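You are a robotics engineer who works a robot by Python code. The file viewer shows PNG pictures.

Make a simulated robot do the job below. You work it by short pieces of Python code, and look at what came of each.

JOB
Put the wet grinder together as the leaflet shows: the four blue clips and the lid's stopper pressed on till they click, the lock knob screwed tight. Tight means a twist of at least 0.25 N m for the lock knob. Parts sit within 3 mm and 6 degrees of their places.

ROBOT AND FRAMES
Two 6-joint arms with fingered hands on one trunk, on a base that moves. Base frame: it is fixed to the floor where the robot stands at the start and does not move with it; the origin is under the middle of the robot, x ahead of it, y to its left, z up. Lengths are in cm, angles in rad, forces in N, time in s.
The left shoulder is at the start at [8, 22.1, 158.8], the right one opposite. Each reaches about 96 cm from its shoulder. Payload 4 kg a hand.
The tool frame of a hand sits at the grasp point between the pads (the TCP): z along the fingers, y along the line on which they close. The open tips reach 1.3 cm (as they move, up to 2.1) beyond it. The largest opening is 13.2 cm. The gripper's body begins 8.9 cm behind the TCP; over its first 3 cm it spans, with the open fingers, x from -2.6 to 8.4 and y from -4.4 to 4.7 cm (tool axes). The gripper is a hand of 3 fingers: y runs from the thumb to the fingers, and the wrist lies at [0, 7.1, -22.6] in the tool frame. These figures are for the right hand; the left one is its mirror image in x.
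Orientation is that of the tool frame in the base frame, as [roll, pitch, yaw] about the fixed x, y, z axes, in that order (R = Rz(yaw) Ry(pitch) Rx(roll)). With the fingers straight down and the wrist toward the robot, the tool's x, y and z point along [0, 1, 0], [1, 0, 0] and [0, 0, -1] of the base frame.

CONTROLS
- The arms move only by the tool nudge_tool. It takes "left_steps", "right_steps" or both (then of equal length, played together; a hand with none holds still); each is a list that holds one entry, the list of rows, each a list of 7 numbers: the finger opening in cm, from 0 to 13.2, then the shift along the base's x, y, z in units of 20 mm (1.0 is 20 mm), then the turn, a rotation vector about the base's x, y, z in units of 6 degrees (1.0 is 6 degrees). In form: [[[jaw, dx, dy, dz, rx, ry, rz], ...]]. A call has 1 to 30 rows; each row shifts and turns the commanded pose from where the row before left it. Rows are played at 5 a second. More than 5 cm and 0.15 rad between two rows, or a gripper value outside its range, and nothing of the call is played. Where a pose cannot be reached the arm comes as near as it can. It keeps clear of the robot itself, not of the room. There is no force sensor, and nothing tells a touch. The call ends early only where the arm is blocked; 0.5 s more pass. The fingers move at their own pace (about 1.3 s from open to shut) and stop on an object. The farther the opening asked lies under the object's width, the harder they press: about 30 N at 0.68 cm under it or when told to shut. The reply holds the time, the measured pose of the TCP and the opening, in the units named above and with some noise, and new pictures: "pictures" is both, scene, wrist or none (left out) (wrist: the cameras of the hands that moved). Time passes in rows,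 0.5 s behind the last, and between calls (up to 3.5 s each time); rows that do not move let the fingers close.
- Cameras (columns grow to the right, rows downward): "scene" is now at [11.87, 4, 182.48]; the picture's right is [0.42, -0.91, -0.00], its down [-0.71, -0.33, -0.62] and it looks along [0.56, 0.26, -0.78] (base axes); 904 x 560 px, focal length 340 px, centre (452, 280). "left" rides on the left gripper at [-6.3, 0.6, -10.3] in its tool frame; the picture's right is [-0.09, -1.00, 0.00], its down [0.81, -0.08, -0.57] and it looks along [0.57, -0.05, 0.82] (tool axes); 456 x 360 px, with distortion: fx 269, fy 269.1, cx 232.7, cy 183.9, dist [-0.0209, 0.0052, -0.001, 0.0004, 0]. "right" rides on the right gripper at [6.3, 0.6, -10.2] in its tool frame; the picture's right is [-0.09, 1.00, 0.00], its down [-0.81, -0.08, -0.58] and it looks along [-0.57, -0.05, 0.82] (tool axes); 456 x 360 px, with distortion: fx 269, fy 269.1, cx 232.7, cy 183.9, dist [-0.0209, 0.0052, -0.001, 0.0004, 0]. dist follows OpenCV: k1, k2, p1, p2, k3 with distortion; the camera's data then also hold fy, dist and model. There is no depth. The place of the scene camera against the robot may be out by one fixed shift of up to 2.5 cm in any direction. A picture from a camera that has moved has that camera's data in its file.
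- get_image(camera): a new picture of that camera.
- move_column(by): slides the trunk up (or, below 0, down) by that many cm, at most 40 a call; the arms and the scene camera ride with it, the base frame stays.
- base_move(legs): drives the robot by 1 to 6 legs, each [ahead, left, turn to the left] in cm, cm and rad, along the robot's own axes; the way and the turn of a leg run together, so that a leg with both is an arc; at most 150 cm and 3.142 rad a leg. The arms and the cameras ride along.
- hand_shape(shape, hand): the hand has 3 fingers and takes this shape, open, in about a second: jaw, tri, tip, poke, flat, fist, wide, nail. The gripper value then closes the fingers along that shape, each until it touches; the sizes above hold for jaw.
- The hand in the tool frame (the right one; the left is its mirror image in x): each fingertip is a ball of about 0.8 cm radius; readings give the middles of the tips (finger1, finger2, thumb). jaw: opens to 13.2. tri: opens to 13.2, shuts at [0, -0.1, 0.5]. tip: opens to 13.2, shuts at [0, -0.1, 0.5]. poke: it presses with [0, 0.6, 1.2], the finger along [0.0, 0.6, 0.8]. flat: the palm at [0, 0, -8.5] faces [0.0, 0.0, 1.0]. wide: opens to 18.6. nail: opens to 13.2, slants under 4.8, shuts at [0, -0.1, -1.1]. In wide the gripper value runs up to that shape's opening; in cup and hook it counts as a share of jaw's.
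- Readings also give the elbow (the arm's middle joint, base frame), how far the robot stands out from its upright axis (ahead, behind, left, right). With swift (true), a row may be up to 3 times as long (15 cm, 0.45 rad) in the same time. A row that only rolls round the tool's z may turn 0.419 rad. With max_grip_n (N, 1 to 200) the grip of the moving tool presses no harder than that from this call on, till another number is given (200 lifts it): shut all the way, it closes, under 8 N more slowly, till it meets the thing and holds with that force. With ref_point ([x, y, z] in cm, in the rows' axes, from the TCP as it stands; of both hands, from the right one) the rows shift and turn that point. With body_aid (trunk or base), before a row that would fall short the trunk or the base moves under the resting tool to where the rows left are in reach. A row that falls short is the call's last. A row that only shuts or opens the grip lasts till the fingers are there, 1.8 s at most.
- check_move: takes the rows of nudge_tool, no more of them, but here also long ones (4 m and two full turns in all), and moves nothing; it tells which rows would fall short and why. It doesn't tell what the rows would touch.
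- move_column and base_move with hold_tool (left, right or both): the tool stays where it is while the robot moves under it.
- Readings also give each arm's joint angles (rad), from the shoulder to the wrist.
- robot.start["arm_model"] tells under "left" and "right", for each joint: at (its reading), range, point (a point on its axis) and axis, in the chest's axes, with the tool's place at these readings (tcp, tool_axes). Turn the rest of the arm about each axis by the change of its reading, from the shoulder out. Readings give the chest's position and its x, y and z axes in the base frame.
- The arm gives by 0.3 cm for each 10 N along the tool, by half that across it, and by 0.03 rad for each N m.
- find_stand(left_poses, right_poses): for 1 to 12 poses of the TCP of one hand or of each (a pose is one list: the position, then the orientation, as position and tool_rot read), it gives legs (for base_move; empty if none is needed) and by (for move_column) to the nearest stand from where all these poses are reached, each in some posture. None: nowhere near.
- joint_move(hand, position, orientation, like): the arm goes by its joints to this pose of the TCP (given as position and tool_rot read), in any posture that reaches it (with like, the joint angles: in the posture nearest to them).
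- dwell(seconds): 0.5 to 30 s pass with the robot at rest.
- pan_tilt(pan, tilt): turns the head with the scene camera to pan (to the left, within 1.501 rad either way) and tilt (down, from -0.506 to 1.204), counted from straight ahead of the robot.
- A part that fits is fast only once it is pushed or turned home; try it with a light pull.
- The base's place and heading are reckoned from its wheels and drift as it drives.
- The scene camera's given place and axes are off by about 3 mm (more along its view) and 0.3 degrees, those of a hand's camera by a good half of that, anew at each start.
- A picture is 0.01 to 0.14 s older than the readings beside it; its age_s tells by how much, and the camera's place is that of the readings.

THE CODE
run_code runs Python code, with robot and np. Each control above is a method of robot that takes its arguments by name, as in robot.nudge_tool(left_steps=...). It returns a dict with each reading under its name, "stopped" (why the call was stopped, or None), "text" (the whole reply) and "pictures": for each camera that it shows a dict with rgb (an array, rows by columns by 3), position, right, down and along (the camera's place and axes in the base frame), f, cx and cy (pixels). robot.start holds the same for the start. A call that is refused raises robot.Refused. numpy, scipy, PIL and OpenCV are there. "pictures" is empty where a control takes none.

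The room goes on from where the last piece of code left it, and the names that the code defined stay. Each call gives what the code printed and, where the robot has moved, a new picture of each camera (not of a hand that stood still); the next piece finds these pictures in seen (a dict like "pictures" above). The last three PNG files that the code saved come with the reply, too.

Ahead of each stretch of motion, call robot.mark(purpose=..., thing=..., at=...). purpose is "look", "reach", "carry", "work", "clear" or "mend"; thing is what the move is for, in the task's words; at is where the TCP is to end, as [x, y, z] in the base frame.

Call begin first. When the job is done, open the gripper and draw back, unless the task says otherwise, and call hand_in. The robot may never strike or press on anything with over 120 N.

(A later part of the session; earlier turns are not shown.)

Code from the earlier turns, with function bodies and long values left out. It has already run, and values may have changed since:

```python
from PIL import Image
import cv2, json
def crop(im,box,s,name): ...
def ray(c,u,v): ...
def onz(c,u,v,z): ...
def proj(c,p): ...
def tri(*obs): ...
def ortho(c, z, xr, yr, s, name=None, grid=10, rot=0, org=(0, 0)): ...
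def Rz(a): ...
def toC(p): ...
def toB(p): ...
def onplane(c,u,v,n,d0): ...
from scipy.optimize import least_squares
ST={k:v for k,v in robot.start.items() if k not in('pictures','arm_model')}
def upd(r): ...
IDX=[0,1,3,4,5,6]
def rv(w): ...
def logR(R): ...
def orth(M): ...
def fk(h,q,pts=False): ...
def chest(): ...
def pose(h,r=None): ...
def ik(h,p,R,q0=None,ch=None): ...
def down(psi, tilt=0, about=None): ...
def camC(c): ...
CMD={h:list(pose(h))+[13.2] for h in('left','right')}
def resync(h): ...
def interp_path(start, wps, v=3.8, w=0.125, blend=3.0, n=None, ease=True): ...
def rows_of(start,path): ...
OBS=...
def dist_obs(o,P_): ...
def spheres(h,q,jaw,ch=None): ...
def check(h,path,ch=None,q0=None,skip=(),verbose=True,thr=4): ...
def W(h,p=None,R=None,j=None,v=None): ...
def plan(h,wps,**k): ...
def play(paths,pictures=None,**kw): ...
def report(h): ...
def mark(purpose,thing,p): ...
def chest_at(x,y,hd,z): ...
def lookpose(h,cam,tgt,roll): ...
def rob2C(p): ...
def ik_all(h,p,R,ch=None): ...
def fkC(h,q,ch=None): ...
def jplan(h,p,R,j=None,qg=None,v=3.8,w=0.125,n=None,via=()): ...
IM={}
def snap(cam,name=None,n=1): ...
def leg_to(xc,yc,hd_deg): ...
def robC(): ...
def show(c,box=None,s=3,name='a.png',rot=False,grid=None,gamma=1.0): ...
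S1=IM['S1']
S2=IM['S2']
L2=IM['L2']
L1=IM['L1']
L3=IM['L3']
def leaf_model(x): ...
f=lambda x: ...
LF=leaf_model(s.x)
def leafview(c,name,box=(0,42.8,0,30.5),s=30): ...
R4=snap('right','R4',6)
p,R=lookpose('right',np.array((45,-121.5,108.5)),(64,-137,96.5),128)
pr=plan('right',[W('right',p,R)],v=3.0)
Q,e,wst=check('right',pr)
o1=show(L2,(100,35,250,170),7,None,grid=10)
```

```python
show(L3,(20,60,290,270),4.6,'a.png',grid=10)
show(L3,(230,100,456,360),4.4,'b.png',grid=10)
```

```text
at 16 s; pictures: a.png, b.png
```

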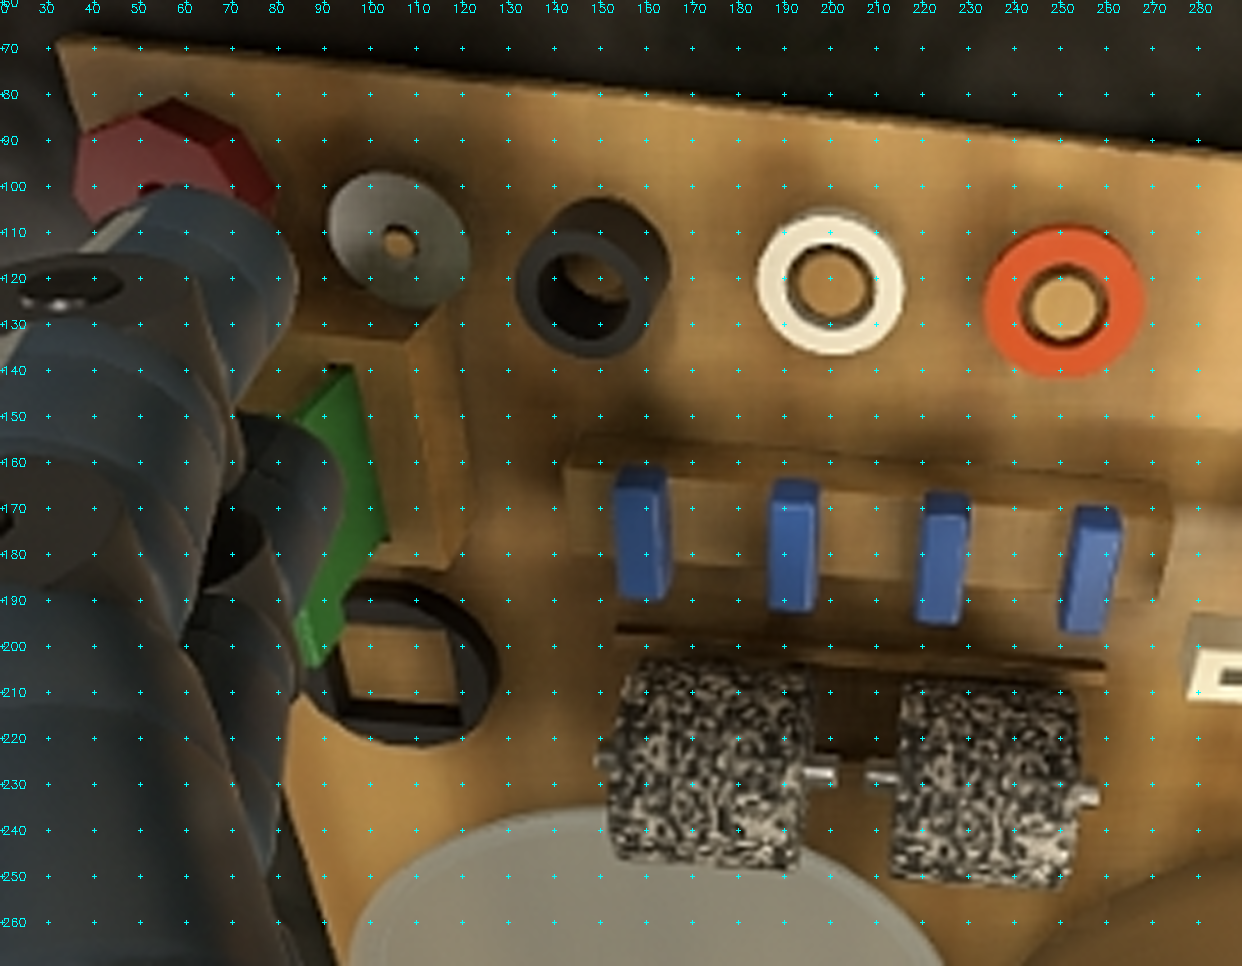

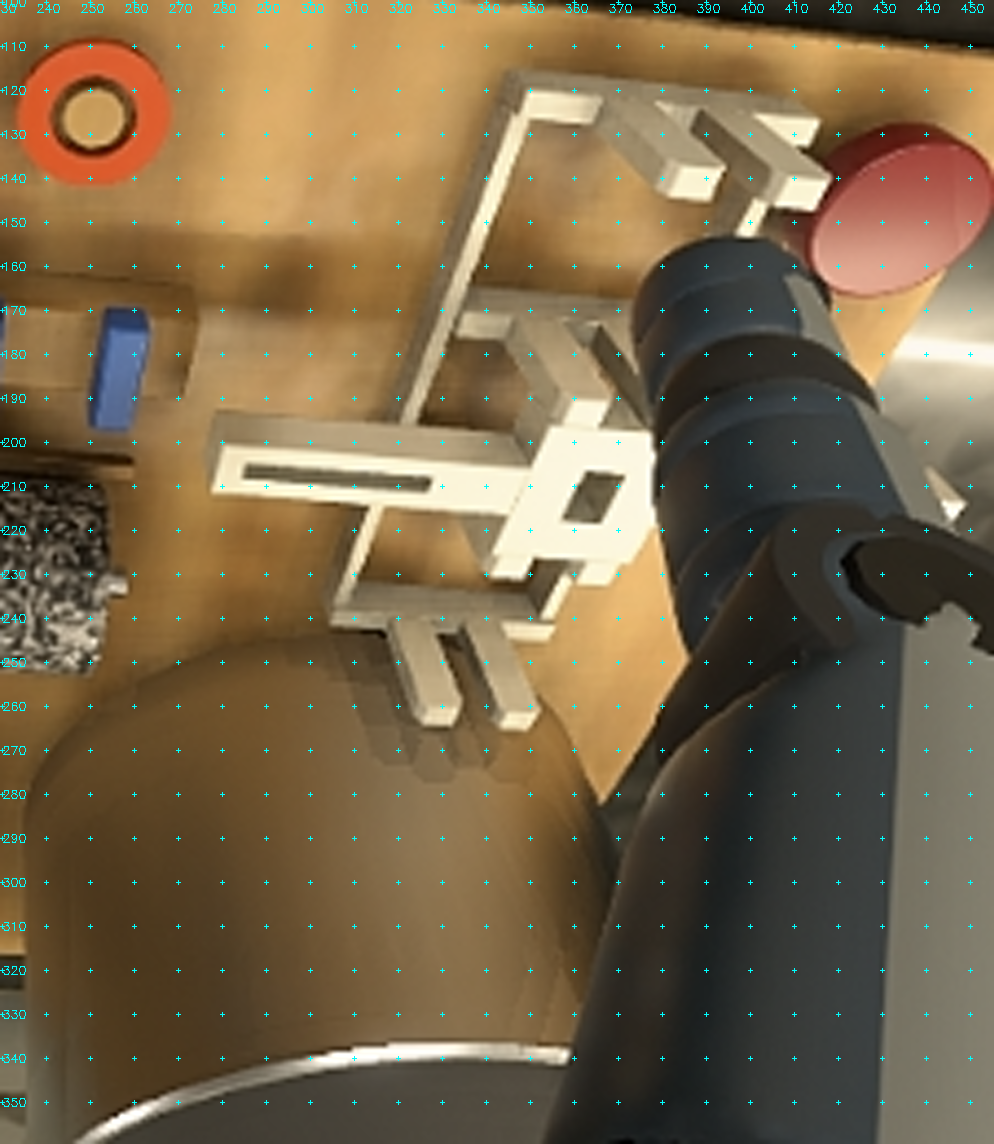

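```python
pairs=dict(orange=((243.8,79),(250.7,125.5)),white=((211.6,75.8),(200,121.8)),bushtop=((178.3,75.5),(146.3,123.5)),grey=((152,69.3),(106.3,112)),
 clip1near=((184,105),(158.8,165.5)),clip1far=((183.6,123.3),(158.5,189.5)),clip4near=((249,111.3),(258,173.5)),clip4far=((246.8,129),(254.5,197)),
 ax1=((210.5,154.5),(201,228)),ax1o=((175.5,151.5),(149,225)),ax2=((215.3,155),(208,228)),ax2o=((249.8,158),(258.5,233)),
 hub=((319,137.7),(364.5,212.4)),armend_a=((262.7,128.3),(290,200.5)),armend_b=((261.5,136.2),(287.5,211)),
 forkfarL=((298.8,179.7),(328.3,262.6)),forkfarR=((311.5,180.7),(346.3,263.3)),forknearL=((327.3,84.5),(387,141)),forknearR=((342.5,85.7),(411,143.3)),
 framecorner=((307,75.5),(348.5,120.3)),framefar=((283.7,169.5),(305,242)),stopper=((363.5,95.5),(435,149.5)),
 ringin=((153.5,150),(120,217)),wiper=((139,127.5),(87,204.5)),slotA=((266.5,132.7),(295,206.6)),slotB=((294.3,135),(327.3,209.6)))
for k,(a,b) in pairs.items(): print(k,*tri((L2,*a),(L3,*b)))
print('lid',tri((L2,180,212.5),(L3,158.5,296)), tri((L1,349.5,122),(L2,180,212.5)),tri((IM['L0'],228,108),(L1,349.5,122)))
def circ(c,r,z,n=72,a0=0,a1=360):
    t=np.radians(np.linspace(a0,a1,n));return np.stack([c[0]+r*np.cos(t),c[1]+r*np.sin(t),np.full(n,z)],1)
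rimobs=[(L2,[(235.7,258),(250,231.5),(270,221.5),(297,218),(325,222.5),(343,235),(348.2,251),(340,271),(315,287),(282,291.3),(255,286),(241,275)]),(L3,[(250,358),(280,345),(325,338.3),(355,339)])]
def f(x): return np.array([np.linalg.norm(onz(c,u,v,x[2])[:2]-x[:2])-x[3] for c,l in rimobs for u,v in l])
s=least_squares(f,[80,27,95,10.5]);print('rim',s.x,s.fun)
for z in (84,86,88):print(onz(L2,283.7,226.5,z))
```

```text
orange [50.3  14.65 83.02] [0.03, 0.03]
white [50.11  9.22 83.49] [0.02, 0.02]
bushtop [50.18  3.91 84.77] [0.02, 0.02]
grey [49.95 -0.7  83.08] [0.03, 0.03]
clip1near [54.9   4.82 85.04] [0.08, 0.08]
clip1far [58.13  4.64 85.21] [0.01, 0.01]
clip4near [55.11 15.96 85.02] [0.02, 0.02]
clip4far [58.29 15.94 85.27] [0.04, 0.04]
ax1 [64.12  9.63 85.05] [0.05, 0.05]
ax1o [63.81  3.01 85.37] [0.02, 0.02]
ax2 [64.29 10.54 84.8 ] [0.05, 0.05]
ax2o [64.05 17.17 85.44] [0.06, 0.06]
hub [58.05 28.55 87.2 ] [0.04, 0.04]
armend_a [56.36 18.75 88.36] [0.57, 0.57]
armend_b [57.8  18.76 88.37] [0.58, 0.58]
forkfarL [67.12 26.96 87.18] [0.02, 0.02]
forkfarR [67.24 29.54 87.06] [0.02, 0.02]
forknearL [49.06 27.46 87.19] [0.01, 0.01]
forknearR [49.04 29.84 87.28] [0.01, 0.01]
framecorner [48.94 25.23 82.75] [0.01, 0.01]
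framefar [67.25 24.6  83.54] [0.03, 0.03]
stopper [51.02 35.34 84.09] [0.07, 0.07]
ringin [65.39 -1.89 82.55] [0.04, 0.04]
wiper [57.96 -2.09 88.78] [0.09, 0.09]
slotA [57.07 19.46 88.44] [0.54, 0.54]
slotB [57.85 24.07 87.33] [0.02, 0.02]
lid (array([77.99,  3.46, 86.48]), [0.09, 0.09]) (array([77.11,  3.88, 87.67]), [0.17, 0.17]) (array([79.29,  3.81, 83.88]), [0.43, 0.43])
rim [79.71 26.4  96.18 10.87] [-0.14  0.28  0.18 -0.15 -0.15 -0.09 -0.06  0.18  0.22 -0.21  0.01 -0.09 -0.    0.08 -0.03 -0.03]
[82.71 27.45 84.  ]
[80.82 26.77 86.  ]
[78.93 26.1  88.  ]
at 16 s; pictures: none, as the robot has not moved
```

```python
show(IM['S3'],(370,220,520,385),6,'a.png',grid=10)
show(IM['S2'],(370,260,520,410),6,'b.png',grid=10)
o1=show(IM['S2'],(640,405,705,460),8,None,grid=10);o2=show(IM['S3'],(685,380,750,435),8,None,grid=10)
o3=show(IM['S1'],(510,250,575,305),8,None,grid=10)
Image.fromarray(np.hstack([o1,o2,o3])).save('c.png')
```

```text
at 16 s; pictures: a.png, b.png, c.png
```

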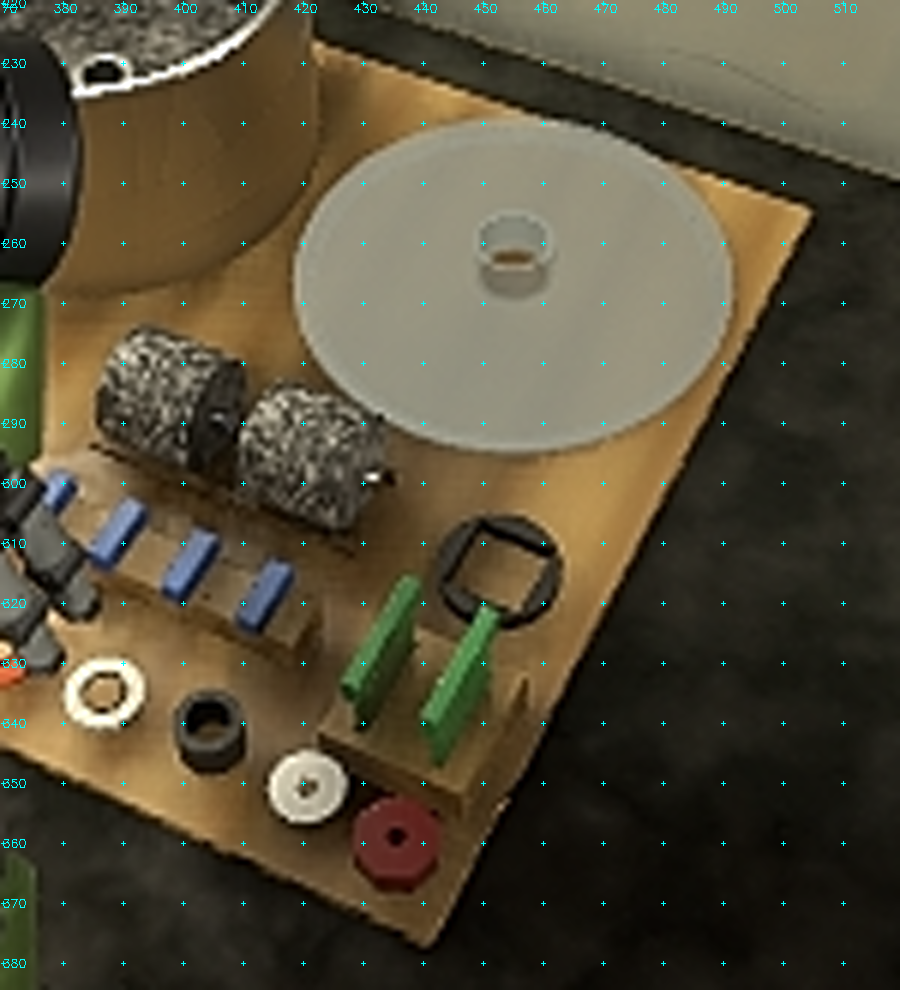

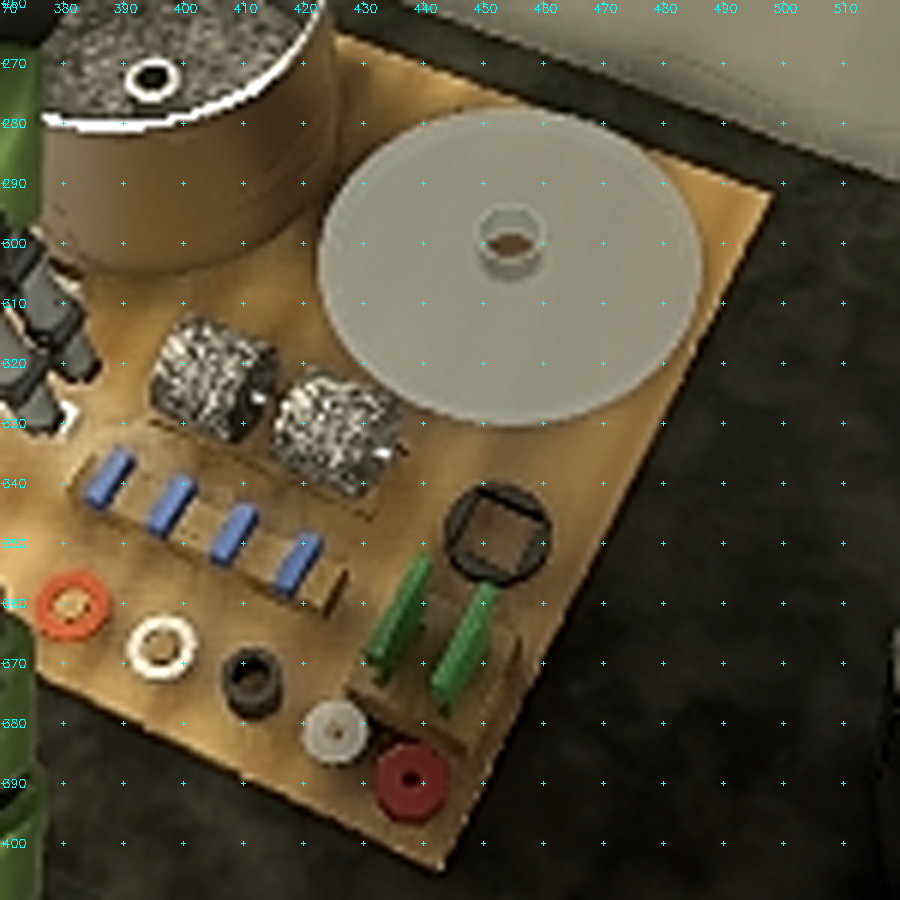

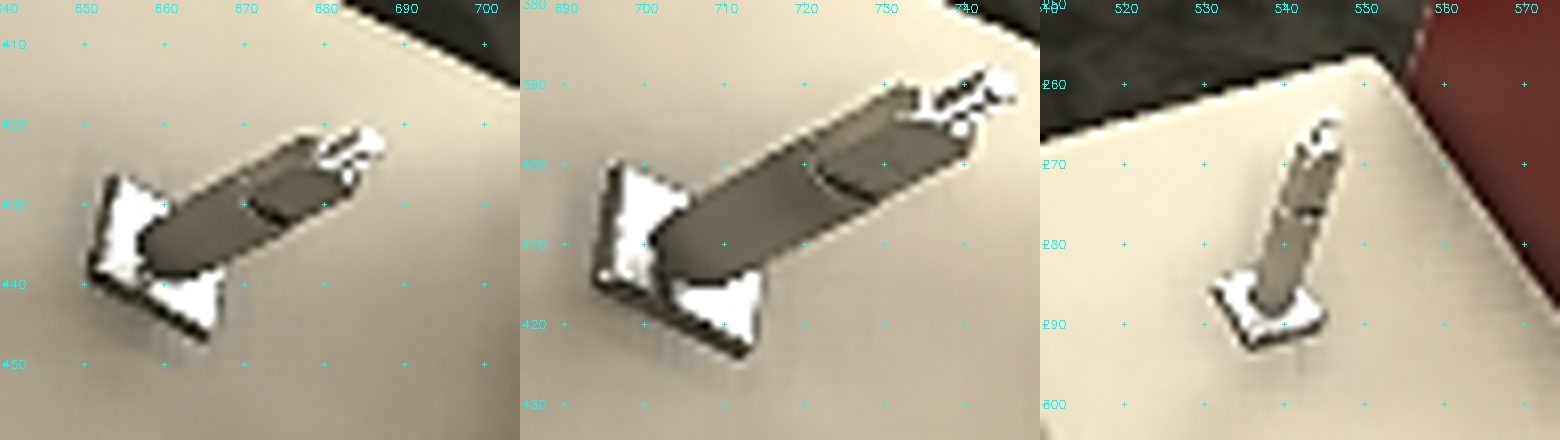

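```python
S3=IM['S3']
obs=dict(
 orange={'L2':(243.8,79),'L3':(250.7,125.5),'S2':(381.3,360.3)},
 white={'L2':(211.6,75.8),'L3':(200,121.8),'S2':(396.3,367.3),'S3':(386.7,334.7)},
 bush={'L2':(178.3,75.5),'L3':(146.3,123.5),'S2':(411.3,372),'S3':(404,339.3)},
 grey={'L2':(152,69.3),'L3':(106.3,112),'S2':(425.3,381.3),'S3':(420.7,350.5)},
 knob={'L2':(121,62.5),'S2':(437.8,389.2),'S3':(435.5,358.7)},
 c1={'L2':(106.5,40.5),'L3':(32,68),'S2':(443,404.5),'S3':(441,377.3)},
 c2={'L2':(135,236),'L3':(105,310),'S2':(498.3,291.7),'S3':(505,254.3)},
 tube={'L2':(283.7,226.5),'S2':(394.7,272.6),'S3':(386.5,231.3)},
 neck={'L2':(179.3,212),'S2':(454.3,297.7),'S3':(455,259.3)},
 ring={'L2':(144,140.5),'S2':(452.3,348),'S3':(452.7,314)},
)
names=list(obs)
def camshift(c,d,w=(0,0,0)):
    c=dict(c);c['position']=c['position']+d;Rw=rv(w)
    for k in('right','down','along'): c[k]=Rw@c[k]
    return c
def f(x):
    res=[];cs={k:(camshift(IM[k],x[:3],x[3:6]) if k[0]=='S' else IM[k]) for k in('L2','L3','S2','S3')}
    for i,n in enumerate(names):
        for k,uv in obs[n].items(): res+=list((proj(cs[k],x[6+3*i:9+3*i])-uv)/0.4)
    return np.r_[res,x[3:6]/np.radians(0.3),x[:3]/2]
x0=np.r_[np.zeros(6),np.concatenate([tri(*[(IM[k],*uv) for k,uv in obs[n].items()])[0] for n in names])]
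s=least_squares(f,x0);print(s.x[:3],np.degrees(s.x[3:6]),np.sqrt(np.mean(s.fun**2)))
for i,n in enumerate(names): print(n,s.x[6+3*i:9+3*i])
SD,SW=s.x[:3].copy(),s.x[3:6].copy()
S2c,S3c=camshift(S2,SD,SW),camshift(S3,SD,SW)
S1c=camshift(S1,Rz(-0.857)@SD,Rz(-0.857)@SW)
print('tip',tri((S2c,685.5,422.3),(S3c,744,390),(S1c,545,264.5)),tri((S2c,685.5,422.3),(S3c,744,390)))
print('boss corner',tri((S2c,651.5,438),(S3c,695,413.5),(S1c,536,291.5)))
print('stool',onz(S1c,530,443,0),onz(S1c,578,523,0),onz(S1c,527,437,0))
for z in (15,20,25,30): print(z,[np.r_[Rz(np.radians(1))@(onz(S2c,u,v,z)-[6.85,-28.53,0])][:2] for u,v in [(388,558),(410,507),(435,498),(480,520),(522,556)]])
print('base top',tri((S2c,434,524),(S3c,432.5,520)))
print('cab',tri((S2c,711,263),(S3c,825,134)),tri((S2c,696,258),(S3c,803,131)),tri((S2c,326,148),(S3c,291,33)))
```

```text
[-0.53  1.31 -2.02] [-0.32  0.16  0.5 ] 0.6211139435422038
orange [50.29 14.66 83.03]
white [50.16  9.21 83.36]
bush [50.16  3.94 84.86]
grey [49.97 -0.7  83.06]
knob [49.02 -5.29 84.2 ]
c1 [46.41 -8.07 81.65]
c2 [90.67 -8.99 82.15]
tube [79.29 26.22 87.59]
neck [79.41  3.17 85.07]
ring [63.19 -3.47 82.92]
tip (array([ 64.52, -65.6 ,  94.14]), [0.96, 0.7, 1.4]) (array([ 60.85, -63.15,  99.2 ]), [0.06, 0.06])
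boss corner (array([ 62.15, -62.86,  82.92]), [0.87, 0.57, 1.37])
stool [ 31.44 -57.24   0.  ] [ -4.4  -58.68   0.  ] [ 34.39 -57.38   0.  ]
15 [array([-1.86, 25.13]), array([15.64, 25.64]), array([22.75, 17.89]), array([23.87, -1.68]), array([ 20.4, -20.3])]
20 [array([-1.48, 24.53]), array([15.5 , 25.02]), array([22.4 , 17.51]), array([23.48, -1.47]), array([ 20.11, -19.53])]
25 [array([-1.09, 23.92]), array([15.36, 24.41]), array([22.04, 17.13]), array([23.09, -1.26]), array([ 19.83, -18.76])]
30 [array([-0.7 , 23.32]), array([15.22, 23.79]), array([21.69, 16.74]), array([22.7 , -1.05]), array([ 19.55, -17.99])]
base top (array([ 21.76, -15.29,  27.41]), [0.15, 0.15])
cab (array([ 64.32, -44.84, 142.42]), [0.12, 0.12]) (array([ 64.73, -43.02, 142.18]), [0.01, 0.01]) (array([ 66.36,  26.88, 142.06]), [0.07, 0.07])
at 16 s; pictures: none, as the robot has not moved
```

```python
OBS.update({'counter':('box',(35.5,-170,0),(96,120,80.9)),'counter2':('box',(-150,-170,0),(36,-106,80.9)),
 'cabL':('box',(61,-44,153),(96,120,250)),'cabR':('box',(62,-170,142),(96,-43,250)),'cabLL':('box',(62,26,142),(96,120,250)),
 'drum':('cyl',(79.5,26.3),11,82,96.3),'shaft':('cyl',(61,-63),1,82,99.3),'gbase':('box',(49,-75,80),(73,-51,86.5))})
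print('motor',tri((S2c,762,411),(S3c,836,376)),tri((S2c,758,503),(S3c,846,487)))
print('sticks',tri((S2c,594,348),(S3c,623,305)),tri((S2c,610,399),(S3c,649,361)),tri((S2c,605,366),(S3c,639,325)))
print('cup',tri((S2c,520,363),(S3c,533,326)),tri((S2c,526,404),(S3c,547,372)))
ch=chest();ch2=(ch[0]+[0,0,12],ch[1])
Robs=down(95,-12,(0,1,0))
print(Robs, [q[IDX] for q in ik_all('right',(47,-60,110),Robs,ch2)])
```

```text
motor (array([ 71.47, -79.7 ,  98.69]), [0.17, 0.17]) (array([ 50.51, -77.43,  98.25]), [0.19, 0.19])
sticks (array([ 71.42, -40.66,  98.85]), [0.14, 0.14]) (array([ 57.69, -45.71, 102.06]), [0.09, 0.09]) (array([ 66.91, -43.99,  99.7 ]), [0.05, 0.05])
cup (array([ 62.72, -24.23,  91.83]), [0.09, 0.09]) (array([ 50.08, -29.09,  97.81]), [0.35, 0.35])
[[-0.97 -0.09  0.21]
 [-0.09  1.    0.  ]
 [-0.21 -0.02 -0.98]] [array([ 0.05, -0.13,  2.4 , -0.71, -1.85, -2.  ]), array([ 0.05, -0.13,  2.4 ,  2.43,  1.85,  1.14])]
at 16 s; pictures: none, as the robot has not moved
```

```python
OBS['cup']=('box',(53,-46.5,82),(72.5,-24,103));OBS['motor']=('box',(50,-88,80),(73,-74.5,100.5))
mark('clear','leaflet',pose('right')[0]+[0,0,12])
r=upd(robot.move_column(by=12))
for h in CMD: resync(h)
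snap('right','R5',3)
pobs=np.array((49,-63,108.5))
pr=jplan('right',pobs,Robs)
Q,e,wst=check('right',pr);print(np.array([p[0] for p in pr])[::2])
leafview(IM['R5'],'a.png')
```

```text
right rows 19 ikerr 0.00@0 margins [0.91 1.05 0.26 2.21 0.25 0.51] maxdq 0.08 qend [ 0.15 -0.1   2.31 -0.65 -1.75 -2.03] {'leaf3': (2.9, 'tip', 6), 'motor': (4.0, 'tip', 10)}
[[  54.44 -117.13  112.39]
 [  56.36 -112.95  111.34]
 [  58.76 -106.1   109.86]
 [  60.14  -98.91  108.66]
 [  60.42  -91.55  107.8 ]
 [  59.54  -84.21  107.29]
 [  57.49  -77.09  107.18]
 [  54.3   -70.41  107.51]
 [  50.62  -64.99  108.16]
 [  49.    -63.    108.5 ]]
at 18 s; pictures: scene, right, left, a.png
```

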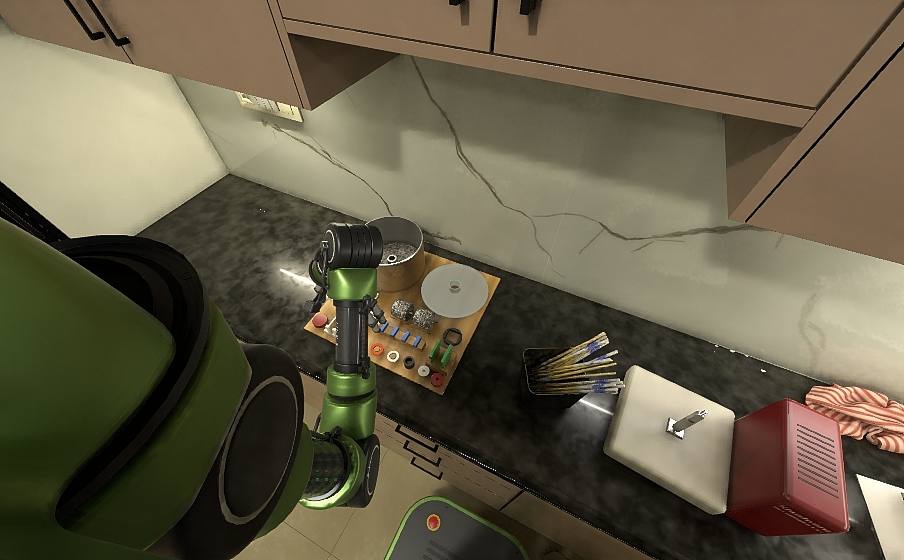

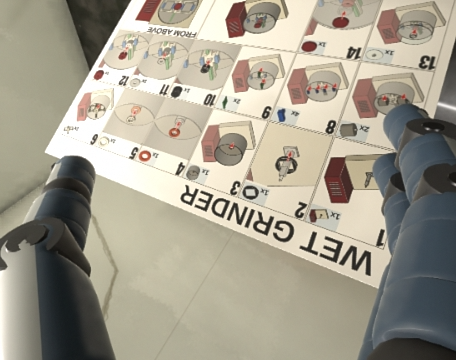

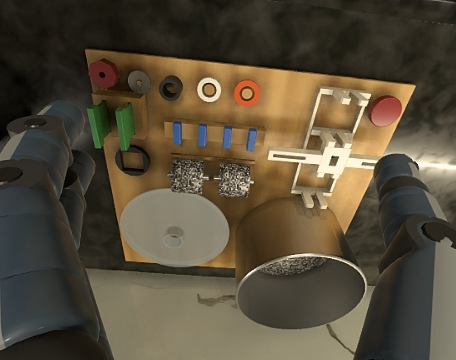

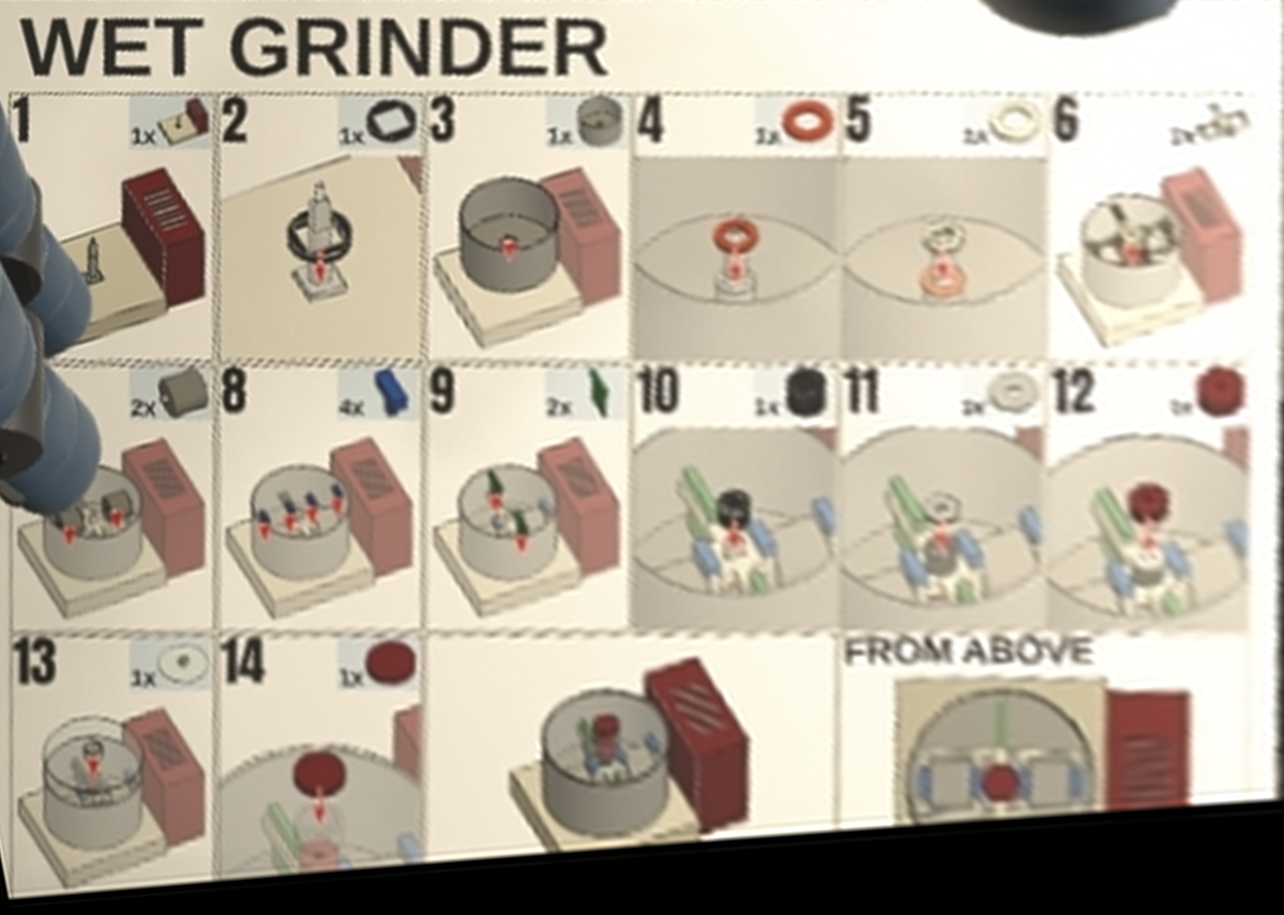

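```python
snap('left','L5',3);snap('scene','S5',3)
pr=plan('right',[W('right',pobs,Robs)])
Q,e,wst=check('right',pr);assert e<0.1 and all(v[0]>3 for v in wst.values())
mark('reach','coupler ring (on the way, past the shaft)',pobs)
r=play({'right':pr})
R6=snap('right','R6',4)
r=upd(robot.hand_shape(shape='tip',hand='right'));print(ST['right_fingertips'],ST['right_gripper_width'])
R7=snap('right','R7',3)
show(R7,None,2.5,'a.png',grid=20)
```

```text
right rows 18 ikerr 0.00@14 margins [0.91 1.05 0.26 2.21 0.25 0.48] maxdq 0.13 qend [ 0.15 -0.1   2.31 -0.65 -1.75 -2.03] {}
right at [ 48.96 -62.94 108.76] err [-0.04  0.06  0.26] rot [-0.17  0.02  0.08] jaw 13.2 t 23.1
[[1.13, 7.44, 0.48], [-1.2, 7.42, 0.47], [0.02, -7.56, 0.41]] 13.2
at 24 s; pictures: scene, right, a.png
```

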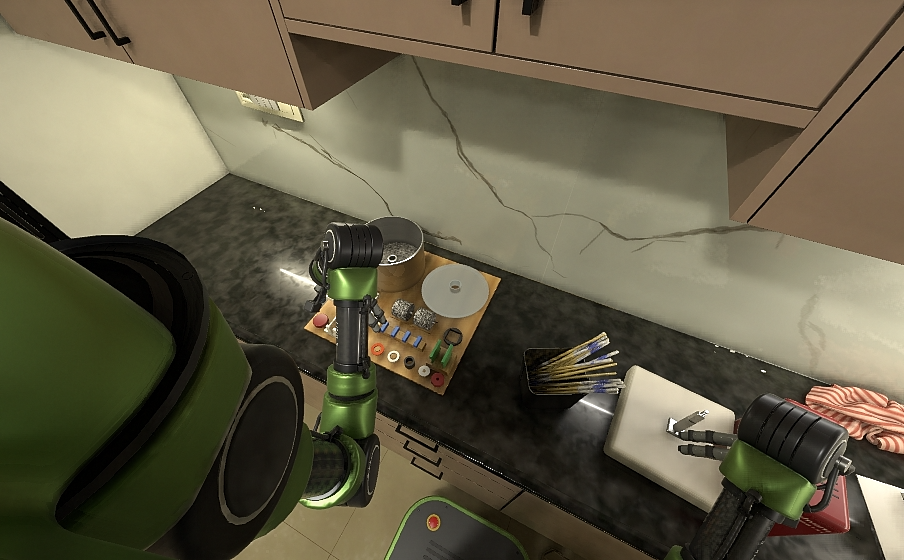

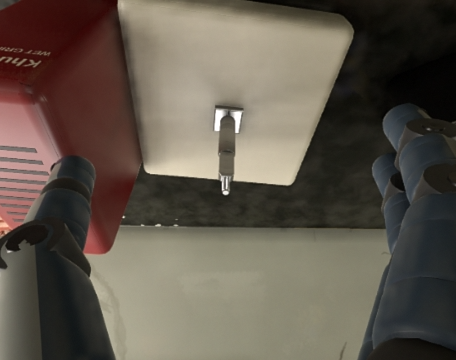

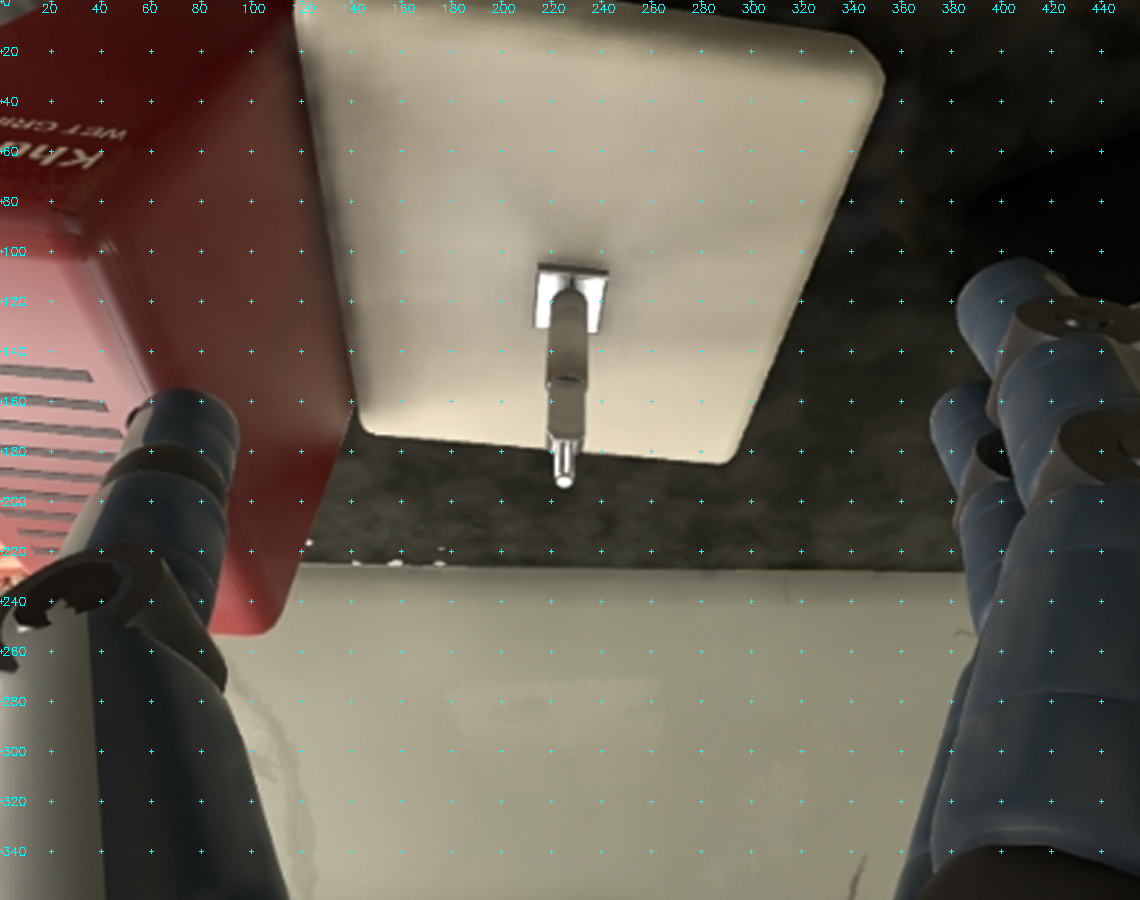

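```python
show(R6,(200,95,260,205),9,'a.png',grid=5)
L5=IM['L5']
o1=show(L2,(122,120,167,160),12,None,grid=5,gamma=0.7);o2=show(L5,(110,140,155,180),12,None,grid=5,gamma=0.7)
Image.fromarray(np.hstack([o1,o2])).save('b.png')
show(IM['L0'],None,2.5,'c.png')
```

```text
at 24 s; pictures: a.png, b.png, c.png
```

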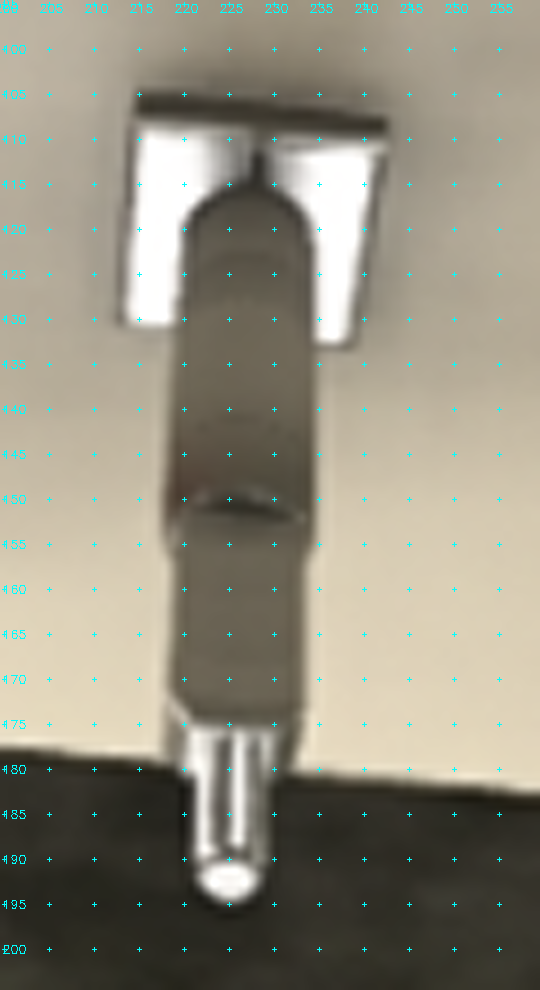

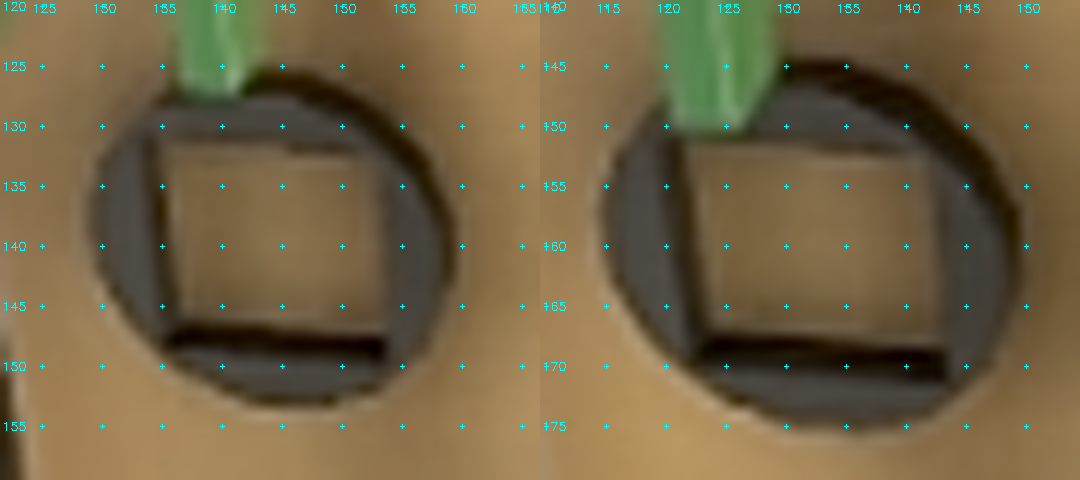

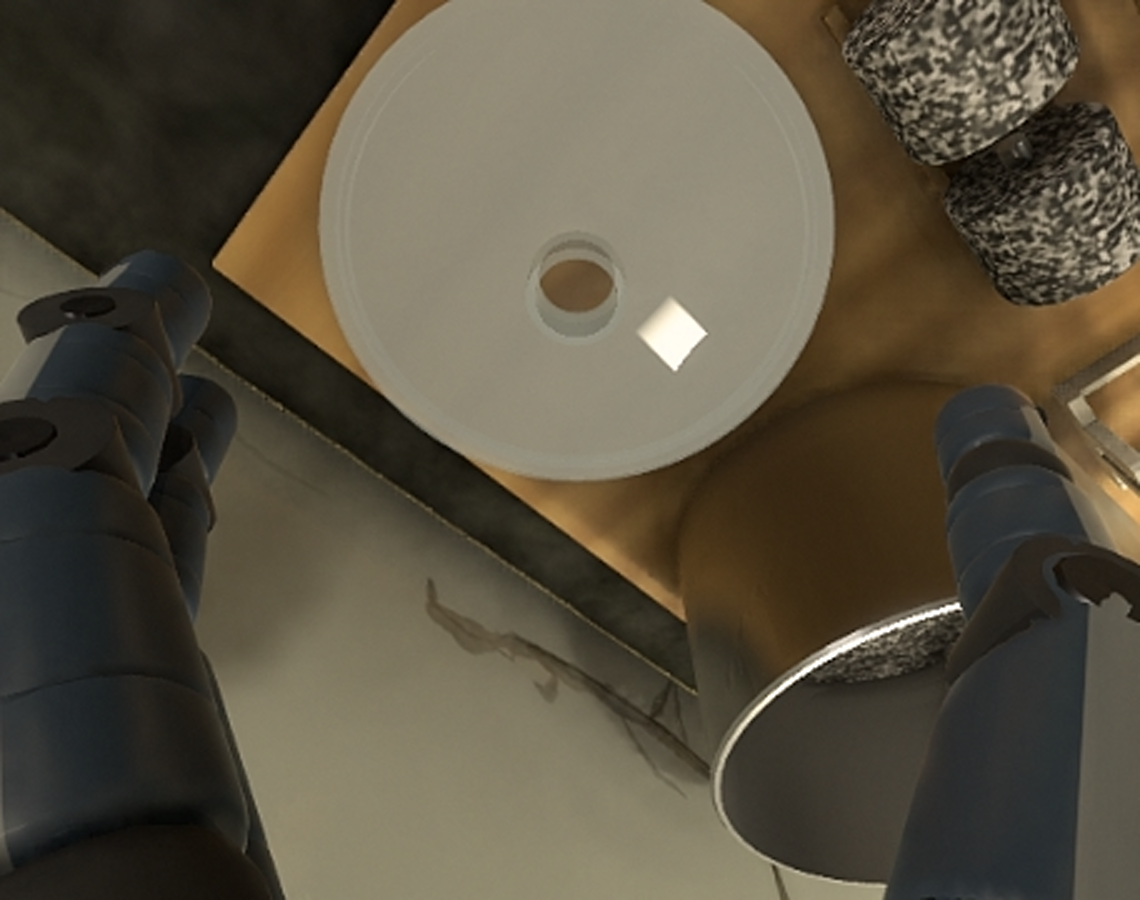

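```python
print('tip',tri((S2c,685.5,422.3),(S3c,744,390),(R6,225,192.3)))
print('boss FL top',tri((S2c,651.7,438),(S3c,695,413.5),(R6,242.5,110.2)))
print('boss FR top',tri((S2c,666,445.5),(S3c,713.7,421.7),(R6,214.3,108)))
print('boss BL top',tri((S2c,654.3,426.3),(S3c,697.3,400),(R6,239,133.3)))
for z in (85,85.5,86,86.5):
    c=np.array([onz(R6,u,v,z) for u,v in [(214.3,108),(242.5,110.2),(239,133.3),(212.7,131)]])
    print(z,c.mean(0),np.linalg.norm(c-np.roll(c,1,0),axis=1),np.degrees(np.arctan2(*(c[2]+c[3]-c[0]-c[1])[1::-1])),np.degrees(np.arctan2(*(c[1]+c[2]-c[0]-c[3])[1::-1])))
for n,uv in dict(tip=(225,192.3),flat_top=(225.5,177.5),shoulder=(226,154)).items(): 
    o,d=ray(R6,*uv);print(n,[o+d*(x-o[0])/d[0] for x in (60.5,61,61.5)])
for c_,pts in((L2,[(133.3,131),(153,132.5),(153.6,149.8),(135,148.7)]),(L5,[(119.8,150.6),(142,152.5),(143.4,171.3),(121.7,169.7)])):
    c=np.array([onz(c_,u,v,82.7) for u,v in pts]);print(c.mean(0),np.linalg.norm(c-np.roll(c,1,0),axis=1),np.degrees(np.arctan2(*(c[2]+c[3]-c[0]-c[1])[1::-1])),np.degrees(np.arctan2(*(c[1]+c[2]-c[0]-c[3])[1::-1])))
print([onz(L5,u,v,82.7) for u,v in[(114.5,158),(148.3,162),(135,175.6)]])
print(onz(L5,143.4,171.3,82.7),[onz(L5,143.4,168.8,z) for z in (81.7,81.8,81.9,82)])
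print('base edges',[onz(R6,u,v,85) for u,v in [(150,173.5),(285,185.5),(297,175),(350,45)]])
```

```text
tip (array([ 61.06, -63.35,  99.17]), [0.23, 0.21, 0.42])
boss FL top (array([ 59.76, -61.51,  86.51]), [0.09, 0.06, 0.1])
boss FR top (array([ 59.55, -65.14,  86.32]), [0.17, 0.09, 0.1])
boss BL top (array([ 63.04, -61.86,  86.76]), [0.15, 0.13, 0.27])
85 [ 62.54 -63.6   85.  ] [3.81 3.85 3.88 3.86] -6.349919575129459 84.26483047469966
85.5 [ 62.2  -63.58  85.5 ] [3.75 3.79 3.82 3.8 ] -6.349919575129481 84.26483047469976
86 [ 61.87 -63.57  86.  ] [3.69 3.73 3.76 3.74] -6.34991957512948 84.26483047469966
86.5 [ 61.53 -63.56  86.5 ] [3.63 3.67 3.7  3.69] -6.349919575129398 84.26483047469966
tip [array([ 60.5 , -63.56, 100.11]), array([ 61.  , -63.58,  99.68]), array([ 61.5 , -63.6 ,  99.24])]
flat_top [array([ 60.5 , -63.54,  98.11]), array([ 61.  , -63.56,  97.62]), array([ 61.5 , -63.58,  97.13])]
shoulder [array([ 60.5 , -63.55,  94.44]), array([ 61.  , -63.57,  93.86]), array([ 61.5 , -63.59,  93.29])]
[63.38 -3.61 82.7 ] [3.8  3.73 3.74 3.67] -2.798920588605368 90.13678111314115
[63.47 -3.63 82.7 ] [3.79 3.66 3.74 3.75] -3.3563429920575905 89.27057905952735
[array([63.06, -6.48, 82.7 ]), array([63.39, -0.82, 82.7 ]), array([66.39, -3.45, 82.7 ])]
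[65.36 -1.87 82.7 ] [array([65.49, -2.15, 81.7 ]), array([65.43, -2.12, 81.8 ]), array([65.36, -2.08, 81.9 ]), array([65.3 , -2.05, 82.  ])]
base edges [array([ 72.95, -76.89,  85.  ]), array([ 76.02, -53.54,  85.  ]), array([ 73.38, -51.86,  85.  ]), array([ 52.35, -49.41,  85.  ])]
at 24 s; pictures: none, as the robot has not moved
```

```python
print('handles',tri((S2c,401,438),(S3c,391,413)),tri((S2c,433,455),(S3c,436,435)),tri((S2c,409,454),(S3c,401,436)))
def chest_at(x,y,hd,z): return np.array([x,y,z])+Rz(np.radians(hd))@[0.3,0.1,0],Rz(np.radians(hd))
G=np.array([61.4,-63.5,0])
tests=dict(ring=((63.4,-3.6,83.2),down(89)),ringP=((61.4,-63.5,88),down(84,-27,(0,1,0))),ringHi=((61.4,-63.5,104),down(84)),
 drum=((79.4,26.3,86.5),down(179)),drum2=((79.4,26.3,86.5),down(-150)),drumHi=((79.4,26.3,108),down(179)),drumP=((61.4,-63.5,91),down(84)),drumPHi=((61.4,-63.5,106),down(84)),drumP2=((61.4,-63.5,91),down(174)),
 holder=((58,28.5,86),down(179)),holder2=((58,28.5,86),down(-91)),lid=((79.4,3.2,84.5),down(170)),stopper=((51,35.3,84),down(-100)),
 stone=((64,13.5,85),down(179)),stone0=((64,13.5,85),down(-1)),stoneP=((61,-69,92),down(174)),stoneP0=((61,-69,92),down(-6)),clipP=((60.5,-72.5,96),down(174)),wiperP=((68,-64,97),down(84)))
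for z in (150.7,143):
  ch=chest_at(5,2,25,z);print(z)
  for k,(p,R) in tests.items(): print(' ',k,[q[IDX] for q in ik_all('right',p,R,ch) if q[5]<0])
```

```text
handles (array([32.72, -3.06, 87.9 ]), [0.12, 0.12]) (array([ 32.9 , -12.66,  86.64]), [0.72, 0.72]) (array([32.22, -3.89, 72.91]), [0.0, 0.0])
150.7
  ring [array([ 0.03,  0.24,  1.15, -0.63, -1.7 , -1.13])]
  ringP [array([ 1.38,  0.41,  0.99, -0.24, -0.65, -2.1 ])]
  ringHi [array([ 1.24,  0.6 ,  1.22, -0.53, -1.36, -2.28])]
  drum []
  drum2 []
  drumHi [array([-0.24,  0.87,  0.84, -0.46, -1.18, -2.38])]
  drumP [array([ 1.24,  0.63,  0.79, -0.62, -1.02, -2.04])]
  drumPHi [array([ 1.24,  0.61,  1.26, -0.53, -1.4 , -2.3 ])]
  drumP2 [array([ 1.41,  0.63,  0.79,  0.61, -1.01,  2.05])]
  holder [array([-0.54,  0.44,  0.94, -0.66, -1.06, -1.92])]
  holder2 [array([-0.35,  0.4 ,  1.01,  0.58, -0.96,  2.14])]
  lid [array([ 0.08,  0.55,  0.71, -0.52, -0.71, -2.31])]
  stopper [array([-0.55,  0.43,  0.9 ,  0.4 , -0.72,  2.52])]
  stone [array([-0.24,  0.22,  1.25, -0.52, -0.96, -2.26])]
  stone0 [array([-0.08,  0.7 ,  0.46,  0.34, -1.78,  0.5 ])]
  stoneP []
  stoneP0 []
  clipP []
  wiperP [array([ 1.17,  0.82,  0.61, -0.64, -1.07, -1.99])]
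143
  ring [array([ 0.03,  0.21,  1.43, -0.67, -1.89, -1.28])]
  ringP [array([ 1.38,  0.37,  1.28, -0.19, -0.89, -2.18])]
  ringHi [array([ 1.23,  0.65,  1.36, -0.52, -1.52, -2.37])]
  drum []
  drum2 []
  drumHi [array([-0.24,  0.91,  0.99, -0.44, -1.35, -2.47])]
  drumP [array([ 1.24,  0.59,  1.09, -0.55, -1.23, -2.2 ])]
  drumPHi [array([ 1.23,  0.67,  1.38, -0.52, -1.56, -2.39])]
  drumP2 [array([ 1.41,  0.58,  1.09,  0.54, -1.23,  2.21])]
  holder [array([-0.54,  0.4 ,  1.24, -0.6 , -1.27, -2.08])]
  holder2 [array([-0.35,  0.36,  1.29,  0.51, -1.17,  2.29])]
  lid [array([ 0.08,  0.47,  1.09, -0.41, -0.97, -2.48])]
  stopper [array([-0.55,  0.37,  1.22,  0.32, -0.96,  2.64])]
  stone [array([-0.24,  0.19,  1.5 , -0.46, -1.17, -2.38])]
  stone0 []
  stoneP [array([ 1.46,  0.75,  0.82,  0.58, -1.17,  2.1 ])]
  stoneP0 []
  clipP [array([ 1.5 ,  0.87,  0.71,  0.59, -1.2 ,  2.08])]
  wiperP [array([ 1.17,  0.78,  0.92, -0.58, -1.29, -2.15])]
at 24 s; pictures: none, as the robot has not moved
```

```python
leg=leg_to(4,1,27);print(leg)
# sweep of the right hand
x0,y0,h0=robC();pr_=Rz(-np.radians(h0))@(pose('right')[0]-[x0,y0,0])
for t in (0,.2,.4,.6,.8,1):
    th=leg[2]*t+1e-9;V=np.array([[np.sin(th),-(1-np.cos(th))],[1-np.cos(th),np.sin(th)]])/leg[2]
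    c=np.array([x0,y0])+Rz(np.radians(h0))[:2,:2]@V@leg[:2];print(c,Rz(np.radians(h0)+th)@pr_+np.r_[c,0])
mark('reach','coupler ring',(57,-10,108.7))
r=upd(robot.base_move(legs=[leg]));print(r['stopped'],robC())
for h in CMD: resync(h)
print(pose('right'),pose('left')[0])
R8=snap('right','R8',4);snap('scene','S8',3);snap('left','L8',3)
show(R8,None,2.5,'a.png',grid=20)
```

```text
[3.9008180733401874, 29.705329430576793, 0.4886488532876281]
[  6.85 -28.53] [ 48.96 -62.95 108.76]
[  7.45 -22.57] [ 52.71 -52.72 108.76]
[  7.45 -16.58] [ 55.45 -42.17 108.76]
[  6.88 -10.61] [ 57.14 -31.4  108.76]
[ 5.72 -4.74] [ 57.77 -20.52 108.76]
[4. 1.] [ 57.34  -9.63 108.76]
stopped in leg 1: the robot was blocked (the scanner: something stands in the base's way); the commanded pose is now the measured one [  7.45 -21.98   5.19]
(array([ 53.33, -51.12, 108.6 ]), array([[-0.96, -0.2 ,  0.21],
       [-0.2 ,  0.98,  0.02],
       [-0.21, -0.02, -0.98]])) [ 41.37  23.19 112.14]
at 28 s; pictures: scene, right, left, a.png
```

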